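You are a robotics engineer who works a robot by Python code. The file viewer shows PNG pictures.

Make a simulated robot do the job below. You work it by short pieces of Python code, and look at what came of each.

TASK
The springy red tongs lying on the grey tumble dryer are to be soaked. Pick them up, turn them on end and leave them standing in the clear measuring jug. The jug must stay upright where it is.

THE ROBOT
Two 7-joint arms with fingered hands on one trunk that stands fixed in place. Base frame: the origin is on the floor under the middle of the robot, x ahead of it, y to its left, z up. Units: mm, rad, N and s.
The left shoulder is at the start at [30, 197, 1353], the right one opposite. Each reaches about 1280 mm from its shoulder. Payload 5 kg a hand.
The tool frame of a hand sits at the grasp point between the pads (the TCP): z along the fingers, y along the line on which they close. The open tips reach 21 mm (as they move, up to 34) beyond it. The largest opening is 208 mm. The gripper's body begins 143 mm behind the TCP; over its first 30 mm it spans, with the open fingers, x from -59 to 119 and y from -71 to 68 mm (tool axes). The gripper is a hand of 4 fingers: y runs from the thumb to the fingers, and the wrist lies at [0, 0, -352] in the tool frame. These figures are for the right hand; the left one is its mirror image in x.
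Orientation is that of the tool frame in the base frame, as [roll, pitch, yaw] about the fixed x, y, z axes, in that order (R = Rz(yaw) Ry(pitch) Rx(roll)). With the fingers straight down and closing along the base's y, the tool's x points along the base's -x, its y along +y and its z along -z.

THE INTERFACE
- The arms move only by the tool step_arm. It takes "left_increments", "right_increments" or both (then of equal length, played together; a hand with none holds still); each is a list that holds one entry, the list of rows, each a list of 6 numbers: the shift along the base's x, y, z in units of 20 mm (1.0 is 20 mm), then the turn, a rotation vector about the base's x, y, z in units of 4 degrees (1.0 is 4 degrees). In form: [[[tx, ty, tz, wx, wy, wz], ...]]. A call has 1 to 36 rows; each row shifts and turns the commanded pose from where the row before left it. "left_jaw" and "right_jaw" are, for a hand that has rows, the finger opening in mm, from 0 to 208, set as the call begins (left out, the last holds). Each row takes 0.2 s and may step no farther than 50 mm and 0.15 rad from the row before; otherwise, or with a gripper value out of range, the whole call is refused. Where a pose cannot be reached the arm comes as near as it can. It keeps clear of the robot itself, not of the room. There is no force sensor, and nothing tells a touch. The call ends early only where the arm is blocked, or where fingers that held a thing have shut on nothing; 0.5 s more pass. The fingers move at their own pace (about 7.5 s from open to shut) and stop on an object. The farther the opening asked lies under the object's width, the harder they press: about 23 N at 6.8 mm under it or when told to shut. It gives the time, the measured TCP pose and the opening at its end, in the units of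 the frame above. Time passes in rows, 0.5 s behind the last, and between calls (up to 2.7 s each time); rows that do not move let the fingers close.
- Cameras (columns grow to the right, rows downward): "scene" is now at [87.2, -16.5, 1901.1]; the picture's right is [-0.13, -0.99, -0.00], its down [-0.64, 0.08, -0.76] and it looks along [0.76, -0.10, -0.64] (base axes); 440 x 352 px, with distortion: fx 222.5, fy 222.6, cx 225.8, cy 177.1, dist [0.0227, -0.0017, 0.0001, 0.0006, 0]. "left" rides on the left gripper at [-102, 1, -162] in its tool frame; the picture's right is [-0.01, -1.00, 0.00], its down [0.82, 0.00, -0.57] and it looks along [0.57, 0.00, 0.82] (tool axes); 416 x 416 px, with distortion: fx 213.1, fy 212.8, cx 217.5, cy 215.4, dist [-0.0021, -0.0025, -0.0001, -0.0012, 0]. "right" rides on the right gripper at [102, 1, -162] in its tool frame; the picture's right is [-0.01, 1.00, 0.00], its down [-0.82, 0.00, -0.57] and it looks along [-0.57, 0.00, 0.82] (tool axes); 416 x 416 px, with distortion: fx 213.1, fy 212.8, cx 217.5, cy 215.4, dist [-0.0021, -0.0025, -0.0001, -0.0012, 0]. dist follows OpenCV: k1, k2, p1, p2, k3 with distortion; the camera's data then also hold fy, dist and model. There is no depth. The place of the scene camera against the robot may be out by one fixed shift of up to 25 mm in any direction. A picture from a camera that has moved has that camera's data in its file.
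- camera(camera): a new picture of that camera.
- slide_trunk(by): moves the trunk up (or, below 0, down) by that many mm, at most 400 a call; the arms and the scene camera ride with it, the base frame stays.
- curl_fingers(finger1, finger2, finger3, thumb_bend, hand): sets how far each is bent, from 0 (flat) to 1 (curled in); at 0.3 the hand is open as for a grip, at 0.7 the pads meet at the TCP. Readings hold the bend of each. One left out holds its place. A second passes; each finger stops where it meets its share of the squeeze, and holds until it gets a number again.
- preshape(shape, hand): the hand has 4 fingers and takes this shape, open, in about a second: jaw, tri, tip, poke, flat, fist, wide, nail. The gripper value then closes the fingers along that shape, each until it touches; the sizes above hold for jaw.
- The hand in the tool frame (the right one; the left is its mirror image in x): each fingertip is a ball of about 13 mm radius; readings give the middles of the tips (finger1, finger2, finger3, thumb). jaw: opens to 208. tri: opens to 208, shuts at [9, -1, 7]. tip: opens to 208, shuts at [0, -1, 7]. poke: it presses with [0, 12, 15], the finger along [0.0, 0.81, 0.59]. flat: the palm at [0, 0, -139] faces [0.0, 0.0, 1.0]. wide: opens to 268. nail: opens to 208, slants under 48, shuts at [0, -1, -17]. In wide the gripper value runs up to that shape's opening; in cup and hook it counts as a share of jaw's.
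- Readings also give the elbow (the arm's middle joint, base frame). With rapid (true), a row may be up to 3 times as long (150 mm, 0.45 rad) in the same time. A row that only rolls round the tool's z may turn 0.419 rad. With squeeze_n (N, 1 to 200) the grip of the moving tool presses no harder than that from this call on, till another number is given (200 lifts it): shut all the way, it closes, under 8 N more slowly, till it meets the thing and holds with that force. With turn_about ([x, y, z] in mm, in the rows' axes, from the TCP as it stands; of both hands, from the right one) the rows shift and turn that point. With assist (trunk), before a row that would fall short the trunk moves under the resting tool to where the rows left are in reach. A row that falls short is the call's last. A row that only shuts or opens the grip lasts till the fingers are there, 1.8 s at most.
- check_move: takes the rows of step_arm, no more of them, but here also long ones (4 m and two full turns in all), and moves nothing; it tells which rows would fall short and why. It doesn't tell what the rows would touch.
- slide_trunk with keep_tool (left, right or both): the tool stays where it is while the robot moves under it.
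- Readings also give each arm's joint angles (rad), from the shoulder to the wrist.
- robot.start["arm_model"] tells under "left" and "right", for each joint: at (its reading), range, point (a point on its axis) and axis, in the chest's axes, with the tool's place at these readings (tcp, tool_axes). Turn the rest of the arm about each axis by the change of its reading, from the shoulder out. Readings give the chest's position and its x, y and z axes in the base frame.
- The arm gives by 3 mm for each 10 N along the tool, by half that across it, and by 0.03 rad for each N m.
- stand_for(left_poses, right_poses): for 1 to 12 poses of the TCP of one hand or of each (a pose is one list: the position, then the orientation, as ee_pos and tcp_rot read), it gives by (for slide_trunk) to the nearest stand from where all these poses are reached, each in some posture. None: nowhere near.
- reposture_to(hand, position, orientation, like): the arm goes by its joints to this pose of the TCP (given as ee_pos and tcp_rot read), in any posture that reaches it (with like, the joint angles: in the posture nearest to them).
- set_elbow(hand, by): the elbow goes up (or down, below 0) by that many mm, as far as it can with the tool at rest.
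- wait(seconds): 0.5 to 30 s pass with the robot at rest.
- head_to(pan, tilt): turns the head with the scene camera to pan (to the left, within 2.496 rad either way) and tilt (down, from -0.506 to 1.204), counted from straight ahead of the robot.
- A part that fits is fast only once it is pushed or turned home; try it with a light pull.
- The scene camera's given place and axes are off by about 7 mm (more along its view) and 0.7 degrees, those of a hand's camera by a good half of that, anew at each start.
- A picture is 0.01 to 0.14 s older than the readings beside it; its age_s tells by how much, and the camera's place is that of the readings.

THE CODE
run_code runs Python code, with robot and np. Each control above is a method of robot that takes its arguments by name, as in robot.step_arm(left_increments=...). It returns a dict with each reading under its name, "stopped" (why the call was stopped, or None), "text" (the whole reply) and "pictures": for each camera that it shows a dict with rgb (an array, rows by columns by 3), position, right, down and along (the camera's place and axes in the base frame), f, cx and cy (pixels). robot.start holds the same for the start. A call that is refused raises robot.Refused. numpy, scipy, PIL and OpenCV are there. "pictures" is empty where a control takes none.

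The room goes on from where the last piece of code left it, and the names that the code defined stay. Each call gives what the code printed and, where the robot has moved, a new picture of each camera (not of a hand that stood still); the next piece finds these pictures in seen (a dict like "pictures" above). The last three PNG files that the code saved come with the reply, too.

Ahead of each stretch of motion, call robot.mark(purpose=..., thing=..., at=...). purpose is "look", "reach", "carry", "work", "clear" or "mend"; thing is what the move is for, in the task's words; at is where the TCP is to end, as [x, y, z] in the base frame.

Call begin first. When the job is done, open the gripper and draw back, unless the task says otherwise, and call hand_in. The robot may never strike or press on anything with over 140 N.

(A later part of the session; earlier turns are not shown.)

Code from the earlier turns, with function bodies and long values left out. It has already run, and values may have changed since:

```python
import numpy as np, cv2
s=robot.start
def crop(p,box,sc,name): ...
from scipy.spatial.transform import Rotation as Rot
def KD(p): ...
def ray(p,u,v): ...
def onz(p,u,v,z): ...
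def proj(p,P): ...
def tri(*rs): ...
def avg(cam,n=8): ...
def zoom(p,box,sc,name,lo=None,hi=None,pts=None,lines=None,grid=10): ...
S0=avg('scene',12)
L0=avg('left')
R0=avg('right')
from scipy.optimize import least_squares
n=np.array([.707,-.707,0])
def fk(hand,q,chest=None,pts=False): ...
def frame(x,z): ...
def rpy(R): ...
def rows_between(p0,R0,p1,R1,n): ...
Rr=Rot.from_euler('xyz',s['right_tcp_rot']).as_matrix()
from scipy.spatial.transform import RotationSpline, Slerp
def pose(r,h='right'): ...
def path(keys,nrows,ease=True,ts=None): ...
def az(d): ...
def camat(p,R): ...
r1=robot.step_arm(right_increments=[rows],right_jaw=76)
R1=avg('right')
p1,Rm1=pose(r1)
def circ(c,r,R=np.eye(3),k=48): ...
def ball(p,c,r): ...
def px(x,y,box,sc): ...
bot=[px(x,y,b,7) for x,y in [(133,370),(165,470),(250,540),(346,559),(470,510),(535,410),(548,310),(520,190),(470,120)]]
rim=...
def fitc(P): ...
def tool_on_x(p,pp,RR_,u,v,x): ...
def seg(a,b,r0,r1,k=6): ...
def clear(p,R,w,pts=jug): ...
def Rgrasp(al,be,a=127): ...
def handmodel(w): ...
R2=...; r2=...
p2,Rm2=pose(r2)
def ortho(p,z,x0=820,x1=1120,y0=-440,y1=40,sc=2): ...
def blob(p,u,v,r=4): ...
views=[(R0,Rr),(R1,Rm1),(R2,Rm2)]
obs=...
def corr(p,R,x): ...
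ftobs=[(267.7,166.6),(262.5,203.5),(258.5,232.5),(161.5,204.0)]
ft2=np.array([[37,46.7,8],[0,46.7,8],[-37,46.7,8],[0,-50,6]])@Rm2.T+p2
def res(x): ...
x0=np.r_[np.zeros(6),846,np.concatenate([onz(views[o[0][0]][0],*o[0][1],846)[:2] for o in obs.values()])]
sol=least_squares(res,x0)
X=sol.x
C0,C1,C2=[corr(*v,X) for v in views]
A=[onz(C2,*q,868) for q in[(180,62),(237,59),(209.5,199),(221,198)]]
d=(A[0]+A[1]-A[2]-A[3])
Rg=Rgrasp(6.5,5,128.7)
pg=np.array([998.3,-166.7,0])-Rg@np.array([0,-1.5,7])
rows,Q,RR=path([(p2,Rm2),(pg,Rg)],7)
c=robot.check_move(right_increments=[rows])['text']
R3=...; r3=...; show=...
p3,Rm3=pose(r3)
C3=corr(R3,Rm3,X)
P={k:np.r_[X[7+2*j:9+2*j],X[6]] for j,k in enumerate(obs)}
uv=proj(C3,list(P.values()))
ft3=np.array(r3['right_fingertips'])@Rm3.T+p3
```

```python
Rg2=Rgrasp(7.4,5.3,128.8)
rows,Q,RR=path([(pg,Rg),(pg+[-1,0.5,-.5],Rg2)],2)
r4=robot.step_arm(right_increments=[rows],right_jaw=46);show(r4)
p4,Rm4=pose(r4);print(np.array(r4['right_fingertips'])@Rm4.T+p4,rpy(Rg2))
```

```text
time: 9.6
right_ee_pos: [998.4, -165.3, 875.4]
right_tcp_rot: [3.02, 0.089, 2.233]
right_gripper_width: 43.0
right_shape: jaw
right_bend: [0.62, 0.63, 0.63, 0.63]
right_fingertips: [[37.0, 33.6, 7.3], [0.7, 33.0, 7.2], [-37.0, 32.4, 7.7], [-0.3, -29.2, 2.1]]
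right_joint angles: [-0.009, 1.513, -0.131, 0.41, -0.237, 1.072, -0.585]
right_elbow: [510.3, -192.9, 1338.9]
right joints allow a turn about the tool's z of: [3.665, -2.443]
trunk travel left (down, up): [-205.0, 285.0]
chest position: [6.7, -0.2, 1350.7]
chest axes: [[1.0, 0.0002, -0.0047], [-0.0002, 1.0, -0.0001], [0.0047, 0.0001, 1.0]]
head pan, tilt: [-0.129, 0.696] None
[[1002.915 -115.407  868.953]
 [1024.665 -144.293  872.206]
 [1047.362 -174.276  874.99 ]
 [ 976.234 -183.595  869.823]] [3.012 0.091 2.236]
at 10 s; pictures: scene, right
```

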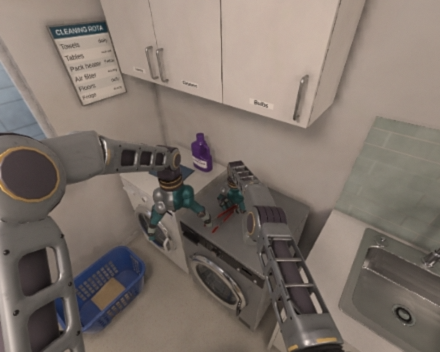

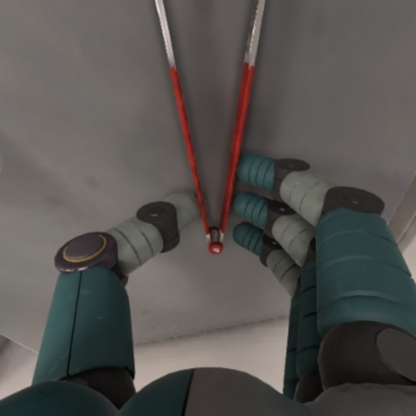

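```python
R4=avg('right')
views=[(R0,Rr),(R1,Rm1),(R2,Rm2),(R3,Rm3)]
for k,q in zip('bcde',uv[1:]): obs[k].append((3,blob(R3,*q,7)))
AL=np.array([-.572,0,.82]);DN=np.array([-.82,0,-.572])
def res(x,touch=False):
    r=[[x[:3]@AL/7,x[:3]@DN/2.5,x[1]/2.5],x[3:6]/.005]
    for j,(k,o) in enumerate(obs.items()):
        P=np.r_[x[7+2*j:9+2*j],x[6]]
        for i,uv_ in o:r.append((proj(corr(*views[i],x),P)[0]-uv_)/(.7 if k!='e' else 1.5))
    d=proj(corr(R2,Rm2,x),ft2)-ftobs
    r.append(d[:,1]/.5);r.append([(d[:3,0].mean()+d[3,0])/2/1.])
    if touch:r.append([(x[6]-856)/1.])
    return np.concatenate(r)
for t in (False,True):
    sol=least_squares(res,x0,args=(t,));X=sol.x;print(X[:7],sol.cost)
C0,C1,C2,C3=[corr(*v,X) for v in views];C4=corr(R4,Rm4,X)
print('cap',tri(ray(C0,314,272.5),ray(C2,216,213),ray(C3,214,244)))
print('sleeve ends',tri(ray(C1,332.2,110),ray(C2,180,62)),tri(ray(C1,353.3,120),ray(C2,236.5,58.5)))
print('tips',onz(C1,375.8,36.7,873),onz(C1,407,58.5,873))
print('bottom',fitc([onz(C1,*q,X[6]+3) for q in bot]))
for z in (995,1000,1005): print(z,fitc([onz(C1,*q,z) for q in rim]))
zoom(R4,(110,0,330,290),4,'a.png',20,160)
```

```text
[  6.974   3.046  -4.954  -0.005  -0.006   0.    852.122] 9.649643428387593
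[  8.426   2.77   -7.104  -0.006  -0.007  -0.001 854.932] 11.729526317834903
cap (array([1028.455, -204.42 ,  883.185]), [0.6578056109372569, 0.7878792532052935, 0.8750291500466681])
sleeve ends (array([910.195, -94.762, 868.576]), [0.9765279528334729, 0.976527952833403]) (array([947.995, -64.119, 869.402]), [0.7608968942170666, 0.7608968942170768])
tips [837.952 -23.328 873.   ] [891.359  18.568 873.   ]
bottom (array([ 786.783, -239.095,   48.   ]), np.float64(0.8749326700898052))
995 (array([ 788.305, -237.939,   59.107]), np.float64(0.9836779741756487))
1000 (array([ 786.388, -237.845,   57.902]), np.float64(0.9636258334543442))
1005 (array([ 784.472, -237.752,   56.697]), np.float64(0.9435736926871385))
at 10 s; pictures: a.png
```

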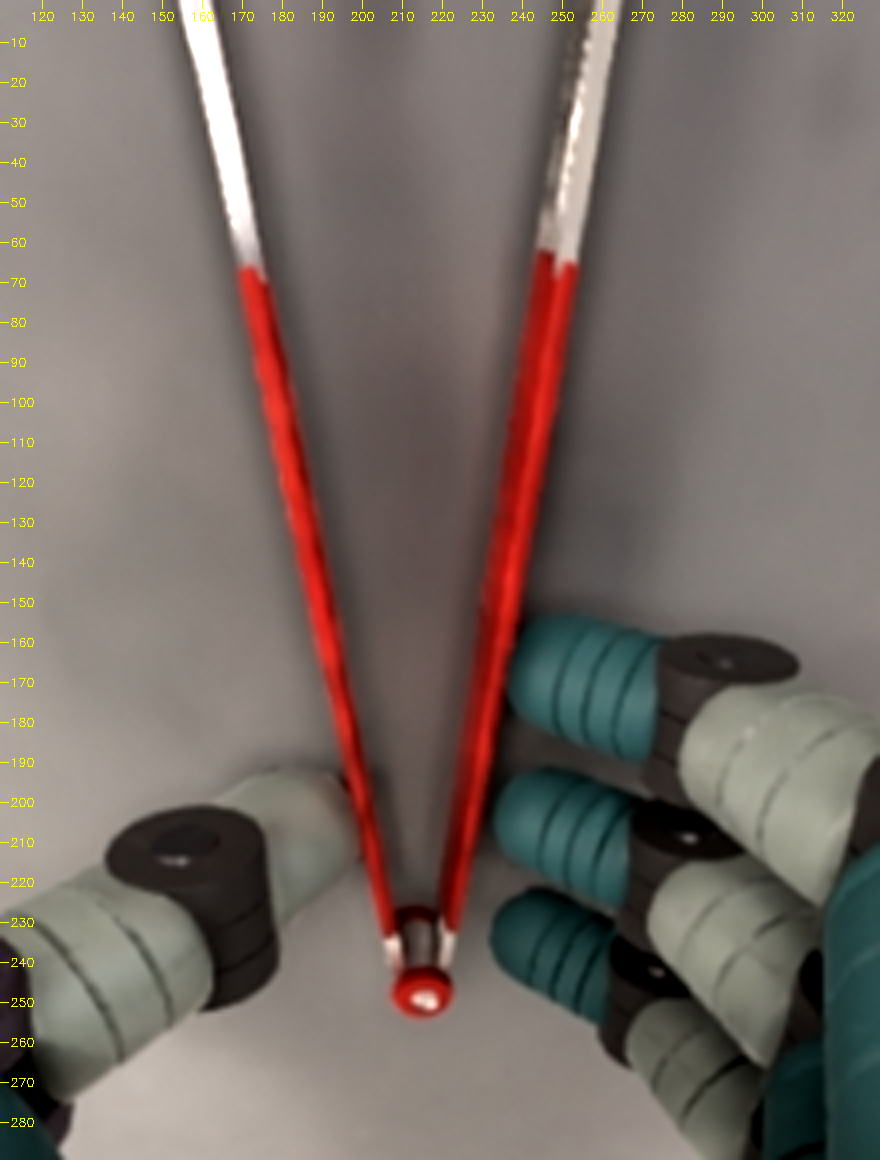

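```python
ZT=855.5;JC=np.array([787.,-239.5]);ZR=1000
robot.mark(purpose='reach',thing='red tongs',at=[998,-165,878])
r5=robot.step_arm(right_increments=[[[0,0,.25,0,0,0]]+[[0]*6]*5],right_jaw=0);show(r5)
p5,Rm5=pose(r5);print(np.array(r5['right_fingertips'])@Rm5.T+p5)
R5=avg('right');zoom(R5,(110,0,330,290),4,'a.png',20,160)
S5=avg('scene');zoom(S5,(180,170,270,255),10,'b.png',30,150)
L5=avg('left');zoom(L5,(216,0,416,200),4,'c.png',30,150)
```

```text
time: 12.0
right_ee_pos: [996.5, -166.1, 877.5]
right_tcp_rot: [3.012, 0.088, 2.233]
right_gripper_width: 17.8
right_shape: jaw
right_bend: [0.67, 0.68, 0.7, 0.67]
right_fingertips: [[37.2, 22.3, 7.0], [-0.2, 19.5, 6.0], [-36.3, 14.4, 7.7], [-0.3, -19.1, 3.8]]
right_joint angles: [-0.012, 1.477, -0.133, 0.483, -0.239, 1.031, -0.578]
right_elbow: [510.3, -196.0, 1354.8]
right joints allow a turn about the tool's z of: [3.665, -2.443]
trunk travel left (down, up): [-205.0, 285.0]
chest position: [8.4, -0.6, 1351.1]
chest axes: [[1.0, 0.0, -0.0052], [0.0, 1.0, 0.0], [0.0052, 0.0, 1.0]]
head pan, tilt: [-0.129, 0.696] None
[[ 992.088 -123.005  870.187]
 [1012.669 -154.129  874.101]
 [1031.091 -185.626  874.938]
 [ 982.471 -178.111  871.314]]
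at 12 s; pictures: scene, right, a.png, b.png, c.png
```

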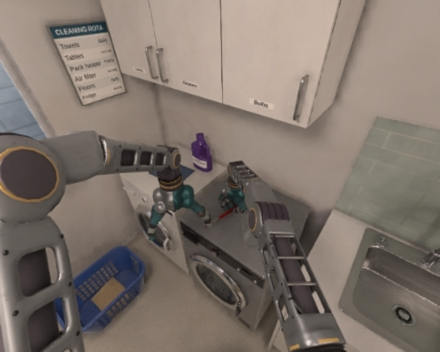

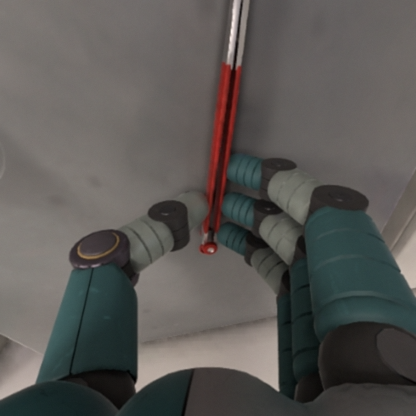

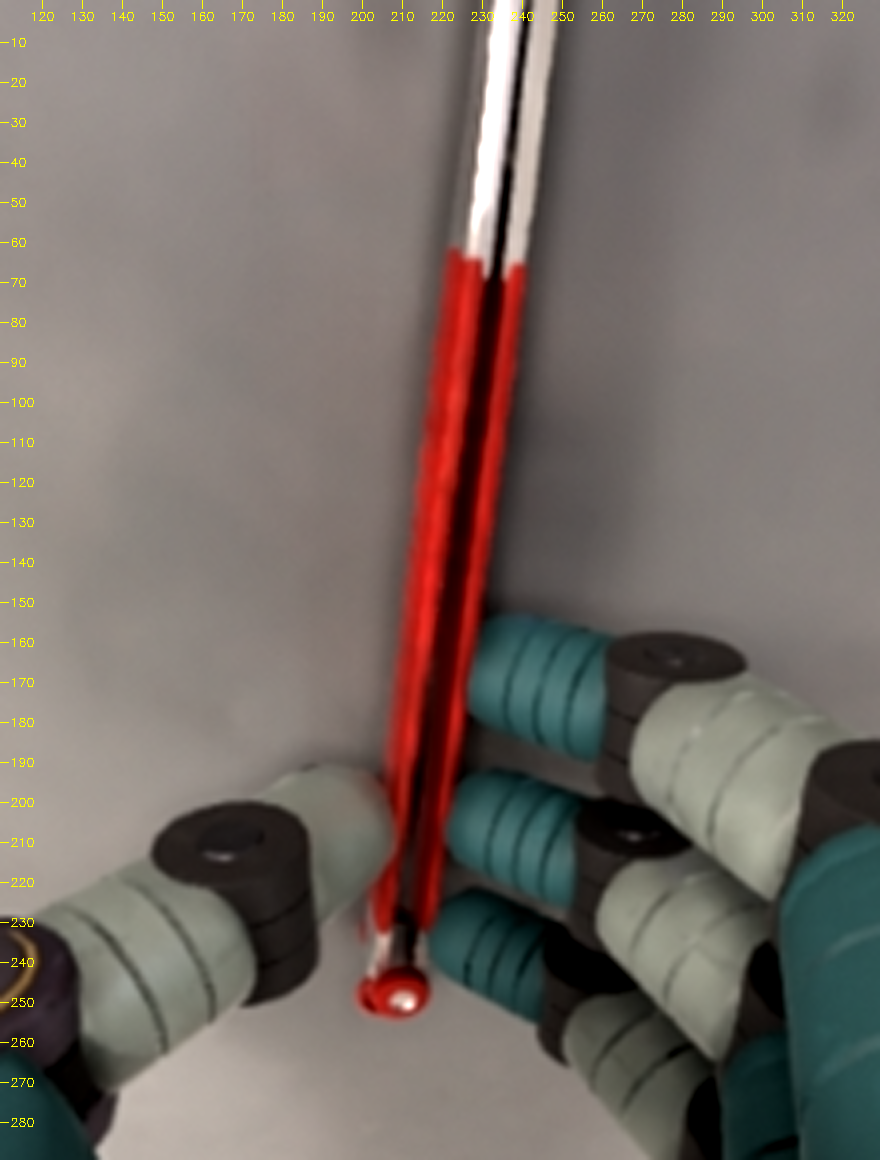

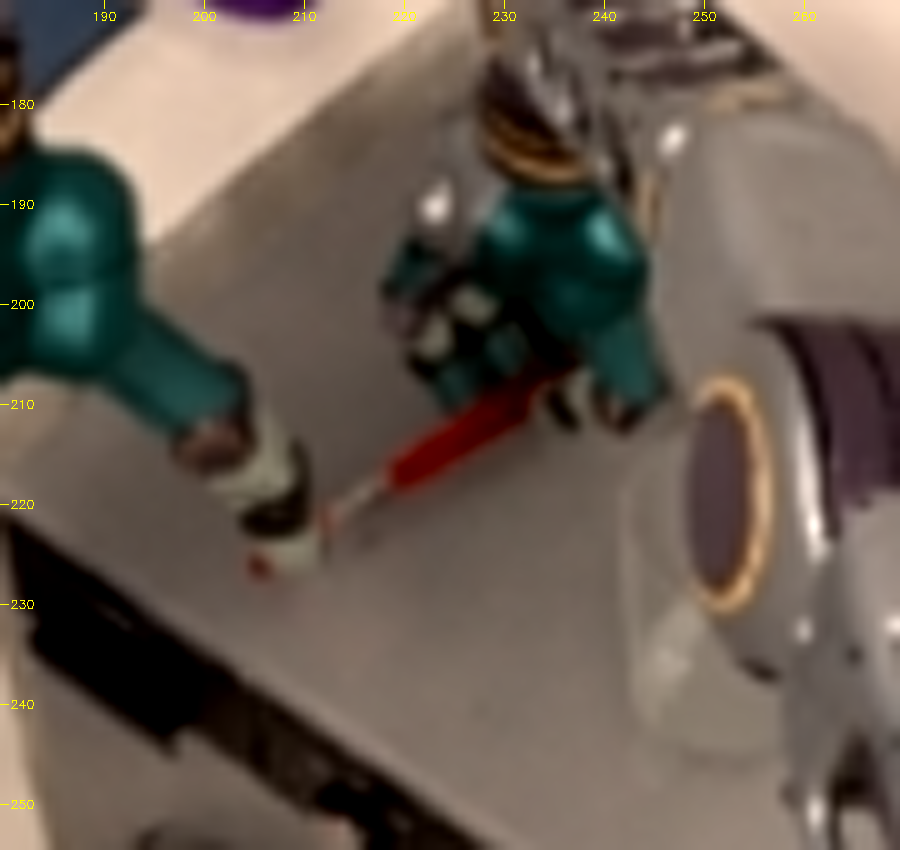

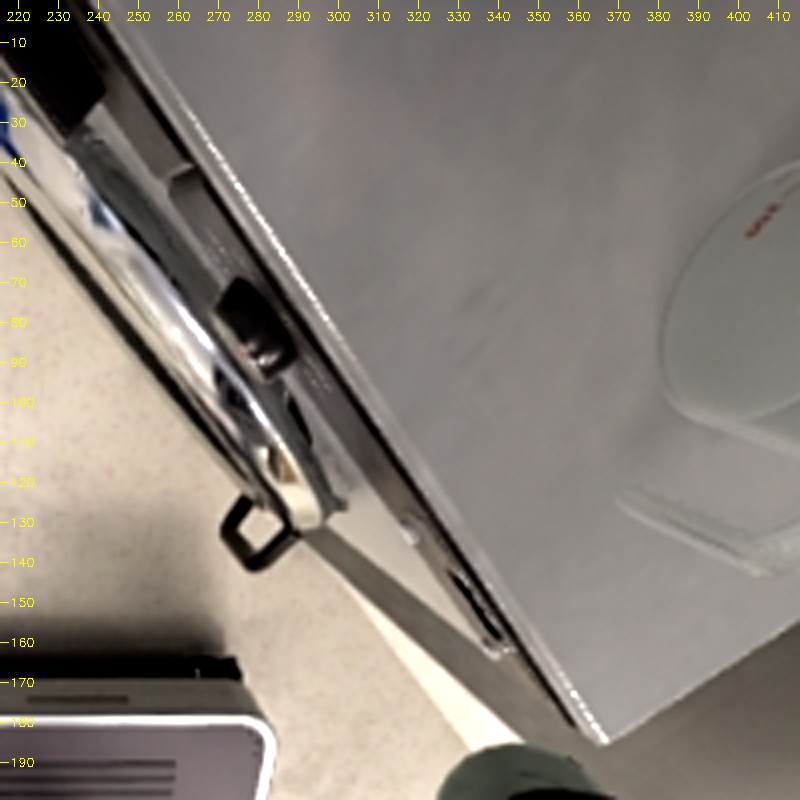

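```python
C5=corr(R5,Rm5,X)
hg=onz(C5,209,248,883);hg[2]=869.5; se=onz(C5,232.3,66,875);se[2]=870
a_w=(se-hg)/np.linalg.norm(se-hg);print(hg,se,np.linalg.norm(se-hg),np.degrees(np.arctan2(a_w[1],a_w[0])))
LT=263
tipw=hg+LT*a_w;print(tipw,proj(S5,tipw),proj(S0,[[837.95,-23.3,873],[891.4,18.6,873]]))
Tw=frame(a_w,np.cross(a_w,np.cross([0,0,-1.],a_w)));T_t=Rm5.T@Tw;hg_t=Rm5.T@(hg-p5);tip_t=Rm5.T@(tipw-p5);print(T_t,hg_t,tip_t)
jug=np.vstack([circ([*JC,z],49+10*(z-ZT)/(ZR-ZT)) for z in np.linspace(ZT,ZR,12)]+[np.r_[JC,z]+r*az(-36) for r,z in[(71,ZR),(65,ZR-10)]]+[np.r_[JC,z+6]+r*az(144)+o*az(54) for o in(-11,11) for r,z in[(70,988),(82,988),(95,982),(100,960),(100,930),(98,900),(98,875)]])
PHI=28
def place(lean,along,side,z):
    l=np.radians(lean);a=-np.sin(l)*az(PHI)-np.cos(l)*np.array([0,0,1.]);zz=np.cos(l)*az(PHI)-np.sin(l)*np.array([0,0,1.])
    R=frame(a,zz)@T_t.T;tip=np.r_[JC,z]+along*az(PHI)+side*az(PHI+90);return tip-R@tip_t,R
K3=place(12,0,4,1035);K4=place(19,-11,8,861)
sl=Slerp([0,1],Rot.from_matrix([Rm5,K3[1]]));print(np.degrees(Rot.from_matrix(K3[1]@Rm5.T).magnitude()),K3[0],K4[0])
K1=(p5+[-8,4,80],sl(.04).as_matrix())
K2=(np.array([935,-165,1125.]),sl(.45).as_matrix())
rowsA,QA,RA=path([(p5,Rm5),K1],6)
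rowsB,QB,RB=path([K1,K2,K3],22)
rowsC,QC,RC=path([K3,K4],8)
for q,R in zip(np.vstack([QA,QB,QC]),np.vstack([RA,RB,RC])):
    w=q-352*R[:,2];tp=np.array([q+R@(hg_t+(tip_t-hg_t)*t) for t in np.linspace(0,1,20)])
    print(q.round(),'tip',tp[-1].round(),'tongs-jug',np.linalg.norm(tp[:,None]-jug[None],axis=2).min().round(),'hand-jug',clear(q,R,18,jug)[0],'wrist',w.round(),(n@w).round())
rowsB2=path([K1,K2,K3],20)[0]
print(robot.check_move(right_increments=[rowsA+rowsB2+rowsC])['text'])
print(max(np.radians(4*np.linalg.norm(r[3:])) for r in rowsB))
```

```text
[1022.083 -211.423  869.5  ] [937.833 -72.63  870.   ] 162.36254714408128 121.25841616724065
[885.613  13.398 870.31 ] [[202.778 226.506]] [[209.731 232.461]
 [201.695 225.473]]
[[ 0.989 -0.116  0.091]
 [ 0.127  0.984 -0.128]
 [-0.075  0.138  0.988]] [-50.571  -9.242  11.394] [209.559  24.18   -8.215]
111.30348418620869 [ 816.304 -217.521 1242.977] [ 826.854 -207.381 1063.016]
[ 996. -166.  878.] tip [886.  13. 870.] tongs-jug 165.0 hand-jug 65.6 wrist [ 942. -170. 1225.] 786.0
[ 996. -166.  884.] tip [884.  13. 876.] tongs-jug 164.0 hand-jug 64.4 wrist [ 939. -169. 1232.] 784.0
[ 994. -165.  898.] tip [881.  13. 888.] tongs-jug 162.0 hand-jug 62.1 wrist [ 935. -168. 1244.] 780.0
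[ 992. -164.  918.] tip [877.  12. 906.] tongs-jug 159.0 hand-jug 58.5 wrist [ 928. -167. 1264.] 774.0
[ 990. -163.  938.] tip [873.  12. 923.] tongs-jug 156.0 hand-jug 55.3 wrist [ 921. -165. 1283.] 768.0
[ 989. -162.  951.] tip [871.  12. 935.] tongs-jug 154.0 hand-jug 55.1 wrist [ 916. -164. 1295.] 764.0
[ 988. -162.  958.] tip [869.  11. 941.] tongs-jug 153.0 hand-jug 55.9 wrist [ 914. -164. 1302.] 762.0
[ 988. -162.  958.] tip [869.  11. 941.] tongs-jug 153.0 hand-jug 55.9 wrist [ 914. -164. 1302.] 762.0
[ 987. -162.  964.] tip [866.   9. 944.] tongs-jug 151.0 hand-jug 55.8 wrist [ 907. -163. 1306.] 756.0
[ 985. -162.  976.] tip [859.   5. 950.] tongs-jug 147.0 hand-jug 56.8 wrist [ 892. -163. 1315.] 746.0
[ 981. -162.  994.] tip [849.  -1. 959.] tongs-jug 140.0 hand-jug 60.6 wrist [ 870. -163. 1328.] 730.0
[ 975. -162. 1017.] tip [836. -11. 969.] tongs-jug 132.0 hand-jug 69.2 wrist [ 840. -164. 1343.] 710.0
[ 969. -163. 1040.] tip [824. -21. 979.] tongs-jug 123.0 hand-jug 80.5 wrist [ 811. -167. 1354.] 692.0
[ 962. -163. 1061.] tip [814. -32. 986.] tongs-jug 117.0 hand-jug 92.0 wrist [ 782. -172. 1364.] 675.0
[ 955. -164. 1081.] tip [805. -44. 993.] tongs-jug 111.0 hand-jug 103.5 wrist [ 755. -179. 1370.] 660.0
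[ 948. -164. 1099.] tip [797. -56. 998.] tongs-jug 104.0 hand-jug 114.8 wrist [ 728. -187. 1373.] 647.0
[ 940. -165. 1116.] tip [ 791.  -68. 1002.] tongs-jug 98.0 hand-jug 125.5 wrist [ 703. -197. 1374.] 636.0
[ 932. -165. 1131.] tip [ 785.  -81. 1004.] tongs-jug 90.0 hand-jug 135.3 wrist [ 679. -208. 1372.] 627.0
[ 923. -167. 1145.] tip [ 781.  -94. 1006.] tongs-jug 81.0 hand-jug 142.2 wrist [ 657. -221. 1368.] 621.0
[ 914. -169. 1158.] tip [ 778. -108. 1009.] tongs-jug 70.0 hand-jug 145.9 wrist [ 636. -237. 1363.] 617.0
[ 904. -173. 1172.] tip [ 776. -123. 1011.] tongs-jug 58.0 hand-jug 150.1 wrist [ 617. -254. 1358.] 616.0
[ 894. -177. 1184.] tip [ 775. -138. 1014.] tongs-jug 45.0 hand-jug 154.7 wrist [ 600. -273. 1351.] 617.0
[ 883. -182. 1196.] tip [ 775. -154. 1017.] tongs-jug 32.0 hand-jug 155.2 wrist [ 584. -294. 1343.] 621.0
[ 872. -187. 1207.] tip [ 776. -169. 1020.] tongs-jug 23.0 hand-jug 155.1 wrist [ 571. -316. 1335.] 627.0
[ 861. -193. 1217.] tip [ 777. -185. 1023.] tongs-jug 23.0 hand-jug 155.5 wrist [ 559. -339. 1326.] 635.0
[ 848. -200. 1226.] tip [ 779. -200. 1027.] tongs-jug 33.0 hand-jug 156.5 wrist [ 549. -362. 1316.] 645.0
[ 836. -207. 1234.] tip [ 781. -215. 1030.] tongs-jug 45.0 hand-jug 158.1 wrist [ 542. -386. 1306.] 656.0
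[ 826. -212. 1239.] tip [ 783. -226. 1032.] tongs-jug 55.0 hand-jug 159.7 wrist [ 537. -404. 1298.] 666.0
[ 820. -216. 1242.] tip [ 784. -233. 1034.] tongs-jug 62.0 hand-jug 161.1 wrist [ 535. -417. 1292.] 673.0
[ 816. -218. 1243.] tip [ 785. -236. 1035.] tongs-jug 65.0 hand-jug 161.8 wrist [ 534. -423. 1290.] 677.0
[ 816. -218. 1243.] tip [ 785. -236. 1035.] tongs-jug 65.0 hand-jug 161.8 wrist [ 534. -423. 1290.] 677.0
[ 817. -217. 1234.] tip [ 785. -236. 1026.] tongs-jug 61.0 hand-jug 154.5 wrist [ 535. -422. 1283.] 677.0
[ 818. -216. 1216.] tip [ 783. -236. 1009.] tongs-jug 55.0 hand-jug 140.2 wrist [ 537. -421. 1269.] 677.0
[ 819. -214. 1189.] tip [ 782. -236.  982.] tongs-jug 52.0 hand-jug 119.4 wrist [ 539. -419. 1248.] 677.0
[ 822. -212. 1153.] tip [ 779. -237.  948.] tongs-jug 47.0 hand-jug 93.6 wrist [ 543. -416. 1221.] 678.0
[ 824. -210. 1117.] tip [ 777. -237.  913.] tongs-jug 38.0 hand-jug 64.9 wrist [ 546. -413. 1193.] 678.0
[ 825. -209. 1090.] tip [ 775. -237.  887.] tongs-jug 30.0 hand-jug 38.0 wrist [ 549. -411. 1172.] 679.0
[ 826. -208. 1072.] tip [ 774. -238.  870.] tongs-jug 24.0 hand-jug 20.1 wrist [ 551. -409. 1158.] 679.0
[ 827. -207. 1063.] tip [ 774. -238.  861.] tongs-jug 20.0 hand-jug 11.3 wrist [ 552. -409. 1151.] 679.0
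every row is in reach
right fingertips at the last pose, as now bent (base frame): [[814.0, -194.0, 1023.0], [821.0, -189.0, 1060.0], [830.0, -184.0, 1095.0], [842.0, -220.0, 1063.0]]
0.09815304090900813
at 12 s; pictures: scene
```

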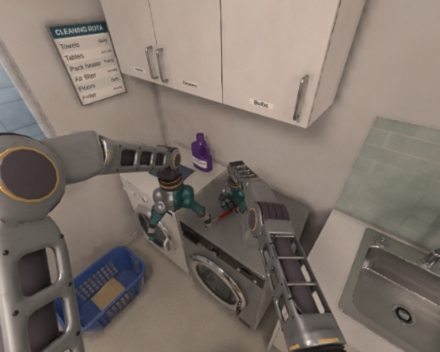

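```python
K1=(p5+[-17,4,135],sl(.14).as_matrix())
rowsA,QA,RA=path([(p5,Rm5),(p5+[-3,1,40],sl(.005).as_matrix()),K1],8)
print([(q+R@tip_t).round() for q,R in zip(QA,RA)],[clear(q,R,18,jug)[0] for q,R in zip(QA,RA)])
robot.mark(purpose='carry',thing='red tongs',at=list(map(float,K4[0].round())))
r6=robot.step_arm(right_increments=[rowsA]);show(r6)
p6,Rm6=pose(r6)
R6=avg('right');zoom(R6,(110,0,330,290),4,'a.png',20,160)
tp=[p6+Rm6@tip_t]
S6=avg('scene');zoom(S6,(180,160,270,255),10,'b.png',30,150,pts=proj(S6,tp))
L6=avg('left');zoom(L6,(216,0,416,200),4,'c.png',30,150,pts=proj(L6,tp))
```

```text
[array([886.,  13., 870.]), array([885.,  14., 877.]), array([884.,  14., 890.]), array([881.,  14., 910.]), array([875.,  12., 933.]), array([864.,   7., 951.]), array([854.,   2., 962.]), array([847.,  -3., 968.]), array([844.,  -6., 971.])] [np.float64(65.6), np.float64(64.8), np.float64(62.9), np.float64(59.8), np.float64(56.0), np.float64(57.9), np.float64(62.9), np.float64(67.7), np.float64(70.4)]
time: 14.2
right_ee_pos: [978.8, -162.1, 1012.9]
right_tcp_rot: [2.903, 0.26, 2.391]
right_gripper_width: 15.3
right_shape: jaw
right_bend: [0.67, 0.68, 0.7, 0.67]
right_fingertips: [[37.1, 21.2, 7.0], [-0.7, 17.8, 5.7], [-36.9, 13.5, 7.2], [0.8, -19.6, 4.2]]
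right_joint angles: [-0.127, 1.049, -0.173, 1.141, -0.342, 0.635, -0.604]
right_elbow: [461.8, -224.6, 1560.3]
right joints allow a turn about the tool's z of: [4.363, -2.793]
trunk travel left (down, up): [-205.0, 285.0]
chest position: [8.6, -0.8, 1351.0]
chest axes: [[1.0, 0.0, -0.0053], [0.0, 1.0, 0.0001], [0.0053, -0.0001, 1.0]]
head pan, tilt: [-0.129, 0.696] None
at 14 s; pictures: scene, right, a.png, b.png, c.png
```

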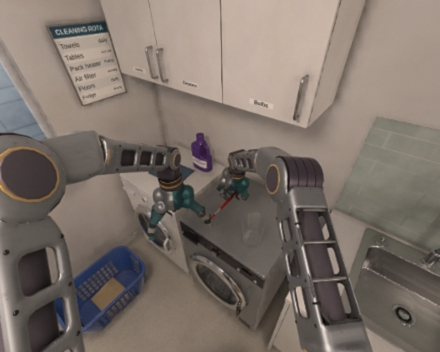

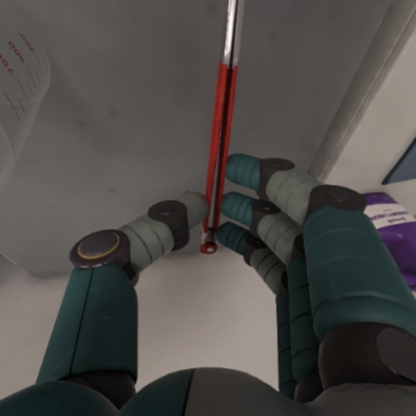

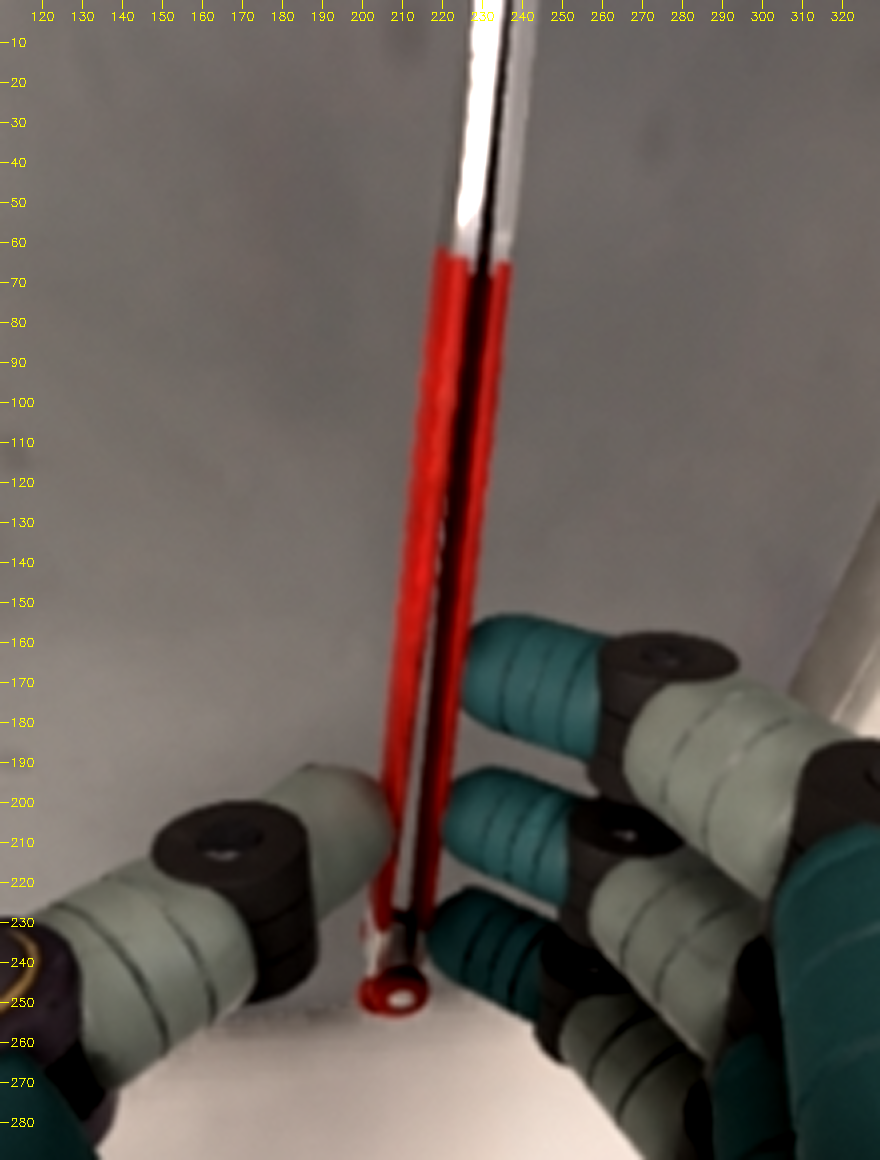

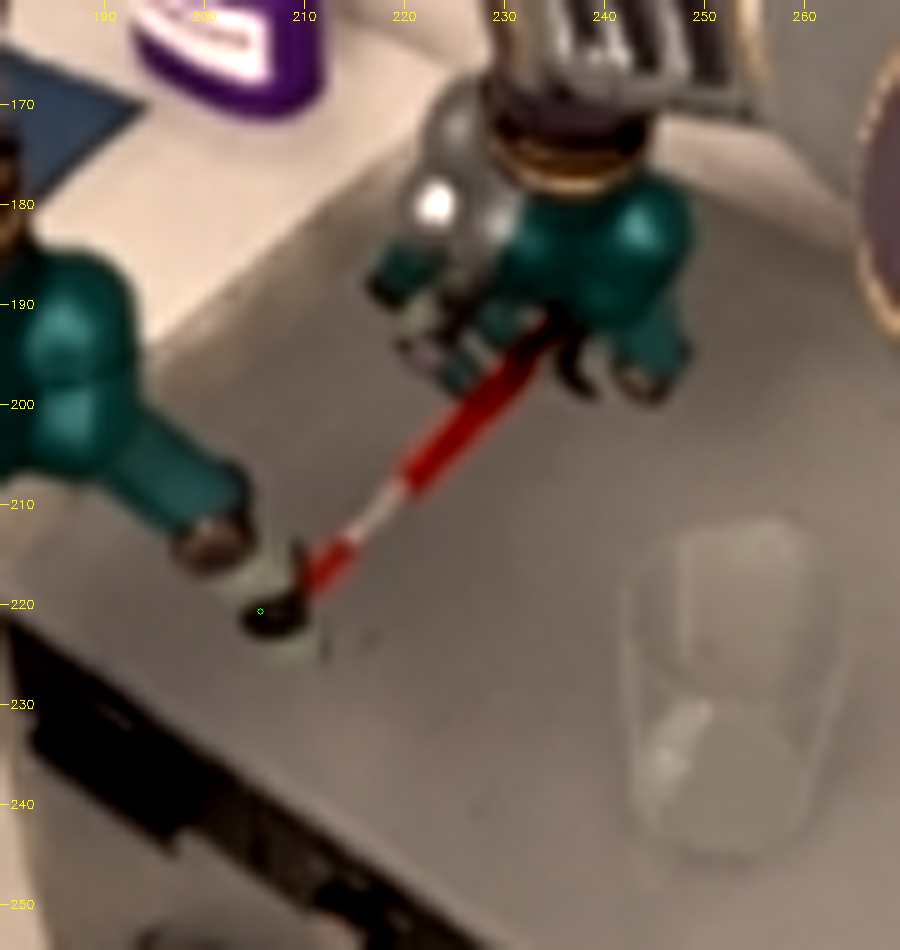

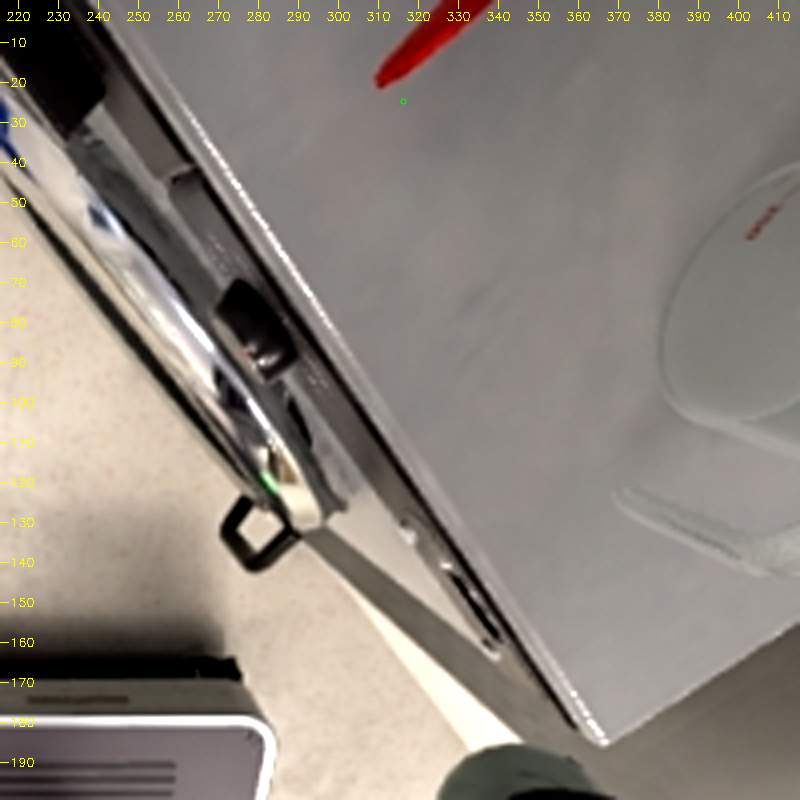

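```python
print(proj(L0,[837.95,-23.3,871]))
tip_t=tip_t+[0,-3.7,0];T_t=frame(tip_t-hg_t,np.cross(tip_t-hg_t,T_t[:,1]))
K3=place(12,0,4,1040);K4=place(19,-11,8,861)
sl=Slerp([0,1],Rot.from_matrix([K1[1],K3[1]]))
K2=(np.array([925,-168,1175.]),sl(.43).as_matrix())
rowsB,QB,RB=path([K1,K2,K3],18)
for q,R in zip(QB,RB):
    w=q-352*R[:,2];tp=np.array([q+R@(hg_t+(tip_t-hg_t)*t) for t in np.linspace(0,1,20)])
    print('tip',tp[-1].round(),np.linalg.norm(tp[:,None]-jug[None],axis=2).min().round(),'wrist',w.round(),(n@w).round())
c=robot.check_move(right_increments=[rowsB])['text'];print(c)
if c.startswith('every'):
    r7=robot.step_arm(right_increments=[rowsB]);show(r7)
    p7,Rm7=pose(r7);print(K3[0],rpy(K3[1]))
    R7=avg('right');zoom(R7,(110,0,330,290),4,'a.png',20,160)
    tp=[p7+Rm7@tip_t]
    S7=avg('scene');zoom(S7,(215,155,305,255),10,'b.png',30,150,pts=proj(S7,tp),lines=[proj(S7,circ([*JC,ZR],58)),proj(S7,circ([*JC,ZT+3],48))])
```

```text
[[302.013  39.315]]
tip [842.  -9. 970.] 135.0 wrist [ 857. -163. 1342.] 721.0
tip [838. -11. 975.] 133.0 wrist [ 849. -163. 1348.] 715.0
tip [831. -17. 983.] 129.0 wrist [ 832. -165. 1358.] 704.0
tip [822. -26. 995.] 124.0 wrist [ 807. -168. 1372.] 689.0
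tip [ 811.  -39. 1010.] 120.0 wrist [ 775. -174. 1388.] 671.0
tip [ 801.  -52. 1022.] 116.0 wrist [ 744. -183. 1399.] 655.0
tip [ 793.  -67. 1031.] 111.0 wrist [ 714. -194. 1406.] 642.0
tip [ 787.  -81. 1037.] 103.0 wrist [ 686. -207. 1407.] 631.0
tip [ 782.  -96. 1039.] 93.0 wrist [ 660. -221. 1402.] 623.0
tip [ 778. -111. 1039.] 80.0 wrist [ 636. -238. 1394.] 618.0
tip [ 776. -127. 1039.] 67.0 wrist [ 615. -258. 1385.] 617.0
tip [ 775. -144. 1040.] 55.0 wrist [ 595. -279. 1375.] 618.0
tip [ 775. -161. 1041.] 46.0 wrist [ 578. -303. 1363.] 623.0
tip [ 776. -178. 1042.] 42.0 wrist [ 564. -328. 1350.] 630.0
tip [ 778. -196. 1042.] 44.0 wrist [ 552. -354. 1336.] 640.0
tip [ 781. -212. 1042.] 52.0 wrist [ 543. -381. 1320.] 653.0
tip [ 783. -224. 1041.] 60.0 wrist [ 537. -401. 1308.] 664.0
tip [ 784. -232. 1040.] 65.0 wrist [ 535. -415. 1299.] 671.0
tip [ 785. -236. 1040.] 68.0 wrist [ 533. -422. 1294.] 675.0
every row is in reach
right fingertips at the last pose, as now bent (base frame): [[808.0, -200.0, 1208.0], [811.0, -198.0, 1245.0], [815.0, -196.0, 1282.0], [831.0, -230.0, 1249.0]]
time: 19.1
right_ee_pos: [816.4, -216.7, 1247.1]
right_tcp_rot: [-2.597, 1.413, -1.959]
right_gripper_width: 15.4
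right_shape: jaw
right_bend: [0.67, 0.69, 0.7, 0.67]
right_fingertips: [[37.1, 20.2, 7.5], [0.2, 17.6, 6.9], [-36.9, 13.5, 7.2], [0.8, -19.6, 4.2]]
right_joint angles: [-0.009, 0.621, -0.539, 2.056, -1.134, -1.248, -1.311]
right_elbow: [340.4, -341.6, 1689.9]
right joints allow a turn about the tool's z of: [4.363, -2.269]
trunk travel left (down, up): [-205.0, 285.0]
chest position: [5.3, -1.2, 1352.1]
chest axes: [[1.0, 0.0, -0.0044], [0.0, 1.0, 0.0008], [0.0044, -0.0008, 1.0]]
head pan, tilt: [-0.129, 0.696] None
[ 815.81  -216.967 1247.603] [-2.576  1.413 -1.942]
at 19 s; pictures: scene, right, a.png, b.png
```

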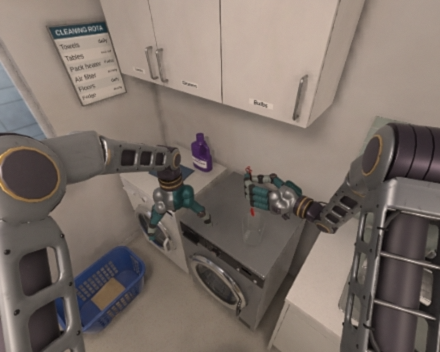

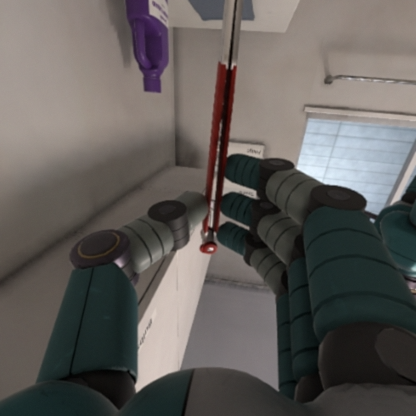

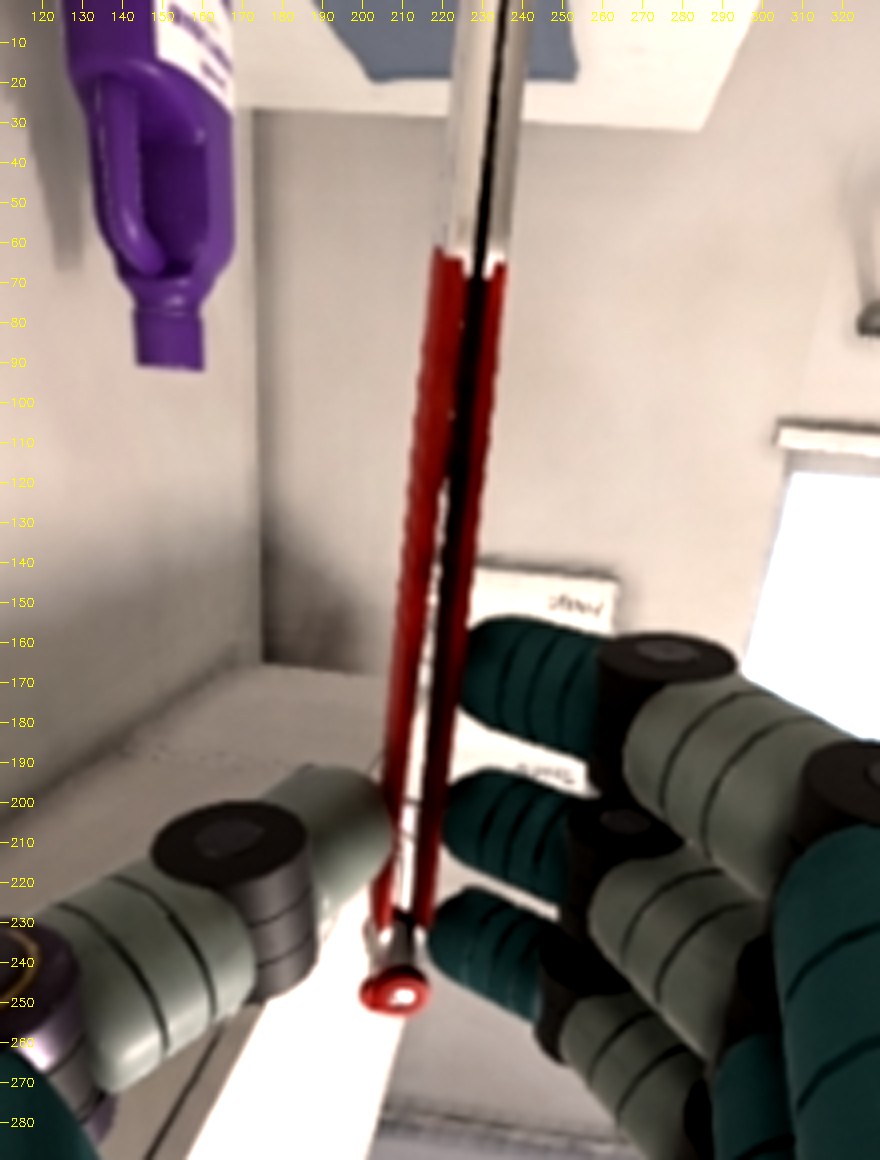

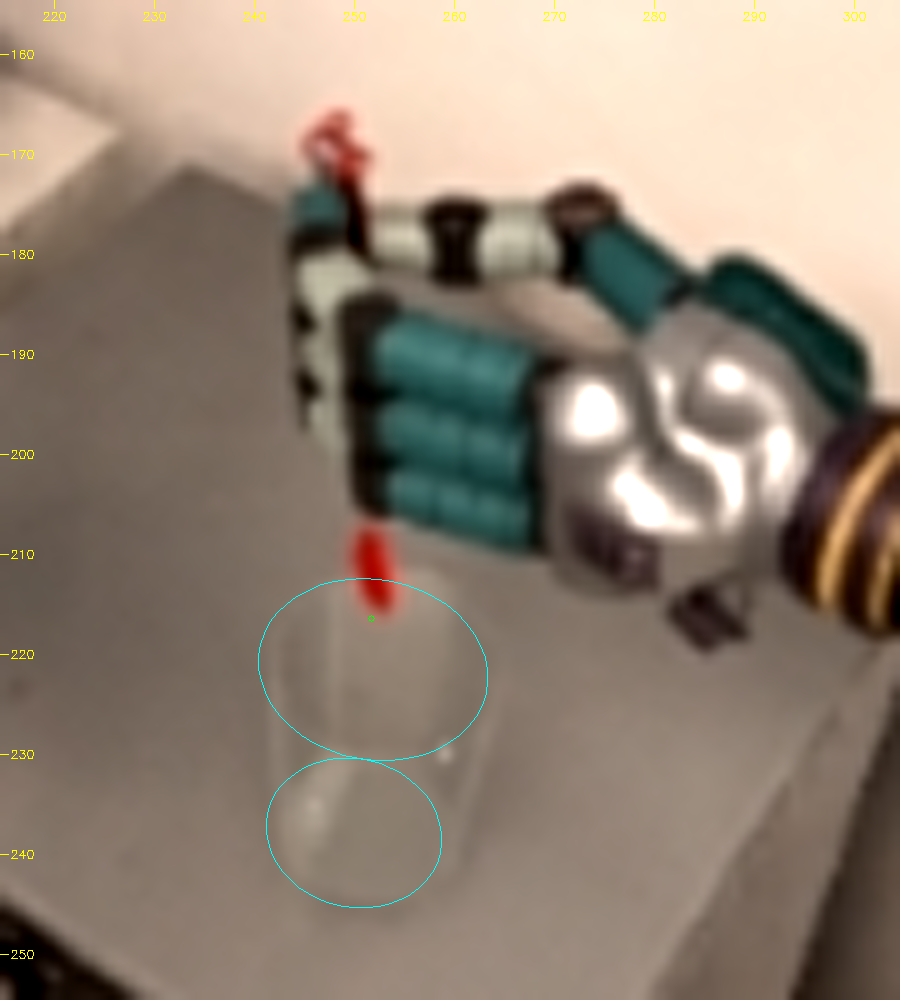

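```python
K35=place(17.5,-10,8,880)
rowsC,QC,RC=path([K3,K35],10)
c=robot.check_move(right_increments=[rowsC])['text'];print(c)
if c.startswith('every'):
    r8=robot.step_arm(right_increments=[rowsC]);show(r8)
    p8,Rm8=pose(r8);print(K35[0],p8+Rm8@tip_t)
    def look(r):
        p,R=pose(r);tp=[p+R@tip_t]
        Rx=corr(avg('right'),R,X);zoom(Rx,(40,0,400,290),3,'a.png',20,200,lines=[proj(Rx,circ([*JC,ZR],58))],grid=20)
        Sx=avg('scene');zoom(Sx,(215,170,305,260),10,'b.png',30,150,pts=proj(Sx,tp))
        Lx=avg('left');zoom(Lx,(316,0,416,150),6,'c.png',40,130,pts=proj(Lx,tp),lines=[proj(Lx,circ([*JC,ZT+3],48))])
        return Rx,Sx,Lx
    R8,S8,L8=look(r8)
```

```text
every row is in reach
right fingertips at the last pose, as now bent (base frame): [[811.0, -195.0, 1044.0], [818.0, -191.0, 1080.0], [825.0, -186.0, 1117.0], [838.0, -222.0, 1084.0]]
time: 21.5
right_ee_pos: [822.9, -207.7, 1084.4]
right_tcp_rot: [-2.853, 1.338, -2.213]
right_gripper_width: 15.1
right_shape: jaw
right_bend: [0.67, 0.69, 0.7, 0.67]
right_fingertips: [[37.1, 20.2, 7.5], [0.2, 17.6, 6.9], [-36.9, 13.5, 7.2], [0.8, -19.6, 4.2]]
right_joint angles: [0.065, 0.901, -0.515, 1.963, -1.049, -1.3, -1.417]
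right_elbow: [425.4, -337.2, 1589.0]
right joints allow a turn about the tool's z of: [4.712, -2.793]
trunk travel left (down, up): [-205.0, 285.0]
chest position: [6.4, -2.0, 1350.8]
chest axes: [[1.0, 0.0, -0.0044], [0.0, 1.0, 0.0008], [0.0044, -0.0008, 1.0]]
head pan, tilt: [-0.129, 0.696] None
[ 822.525 -208.866 1083.195] [ 775.157 -234.849  880.966]
at 21 s; pictures: scene, right, a.png, b.png, c.png
```

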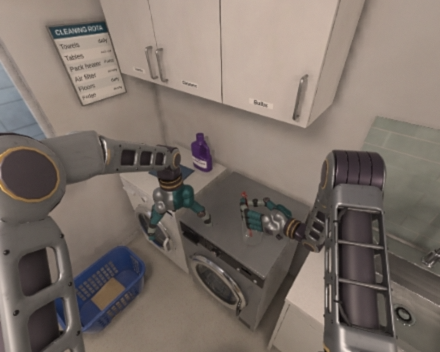

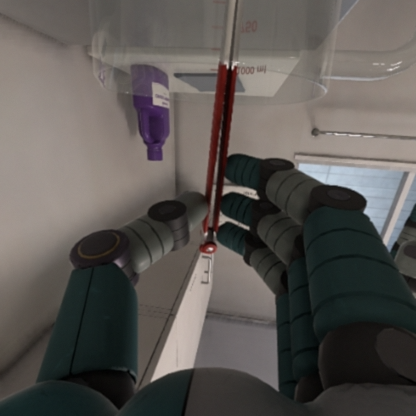

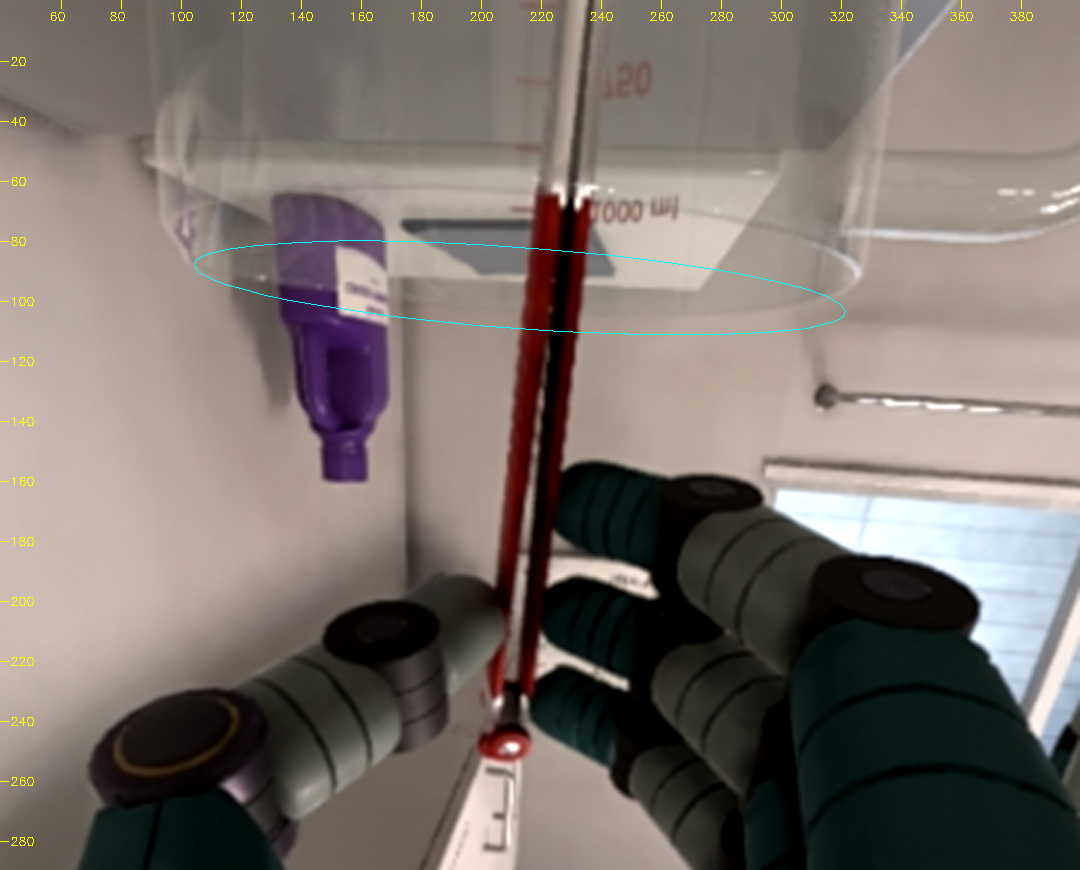

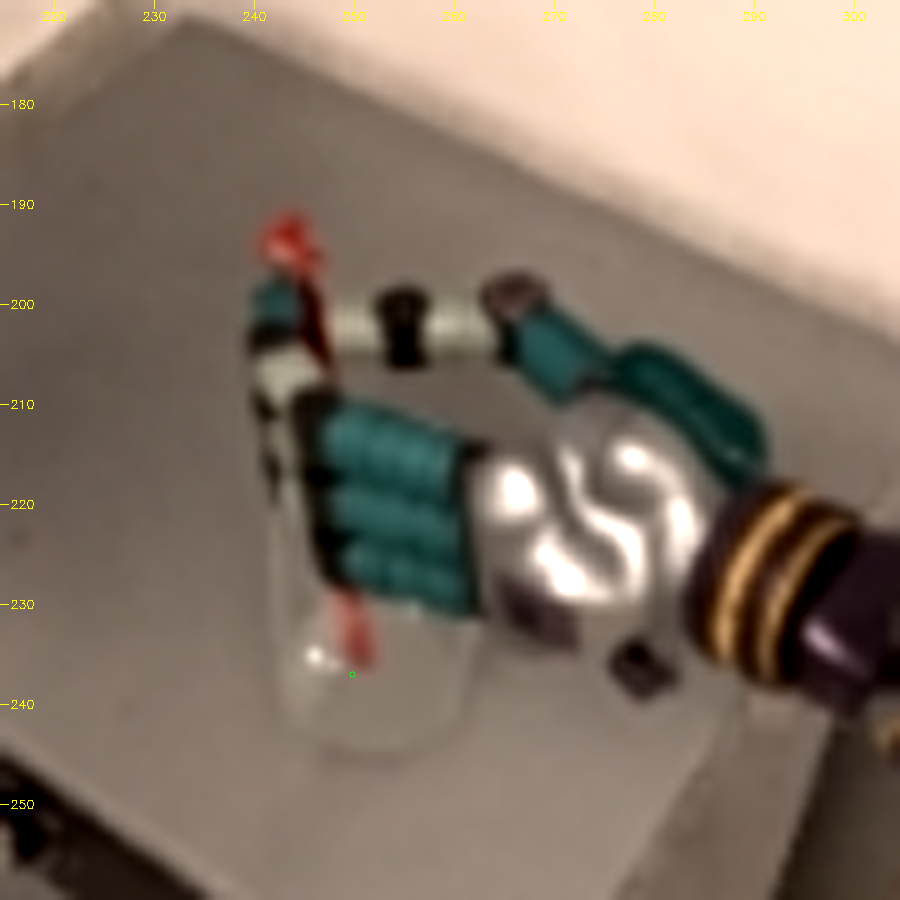

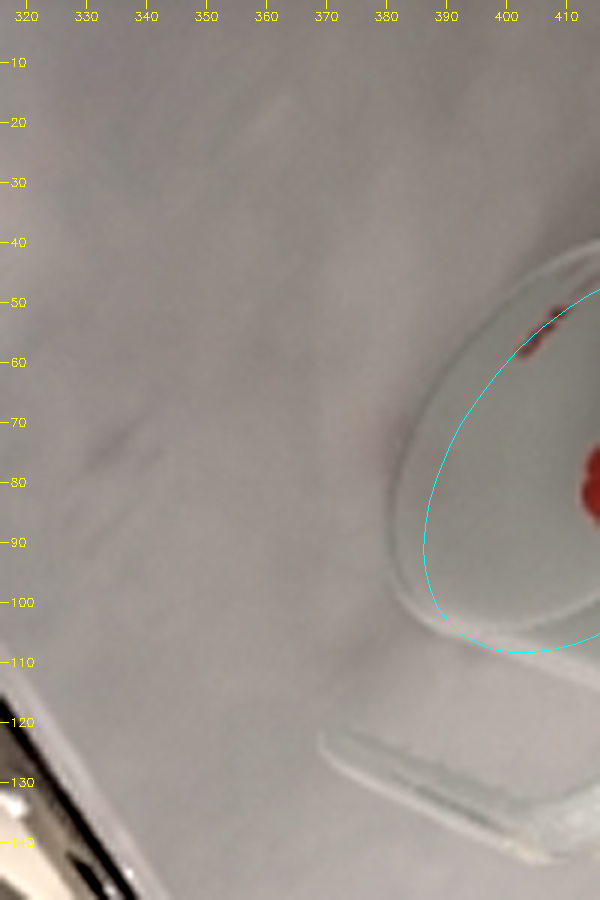

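```python
R8raw=avg('right')
zoom(R8raw,(80,40,340,125),5,'a.png',70,170,grid=10)
print(proj(L8,p8+Rm8@tip_t))
```

```text
[[419.409  87.009]]
at 21 s; pictures: a.png
```

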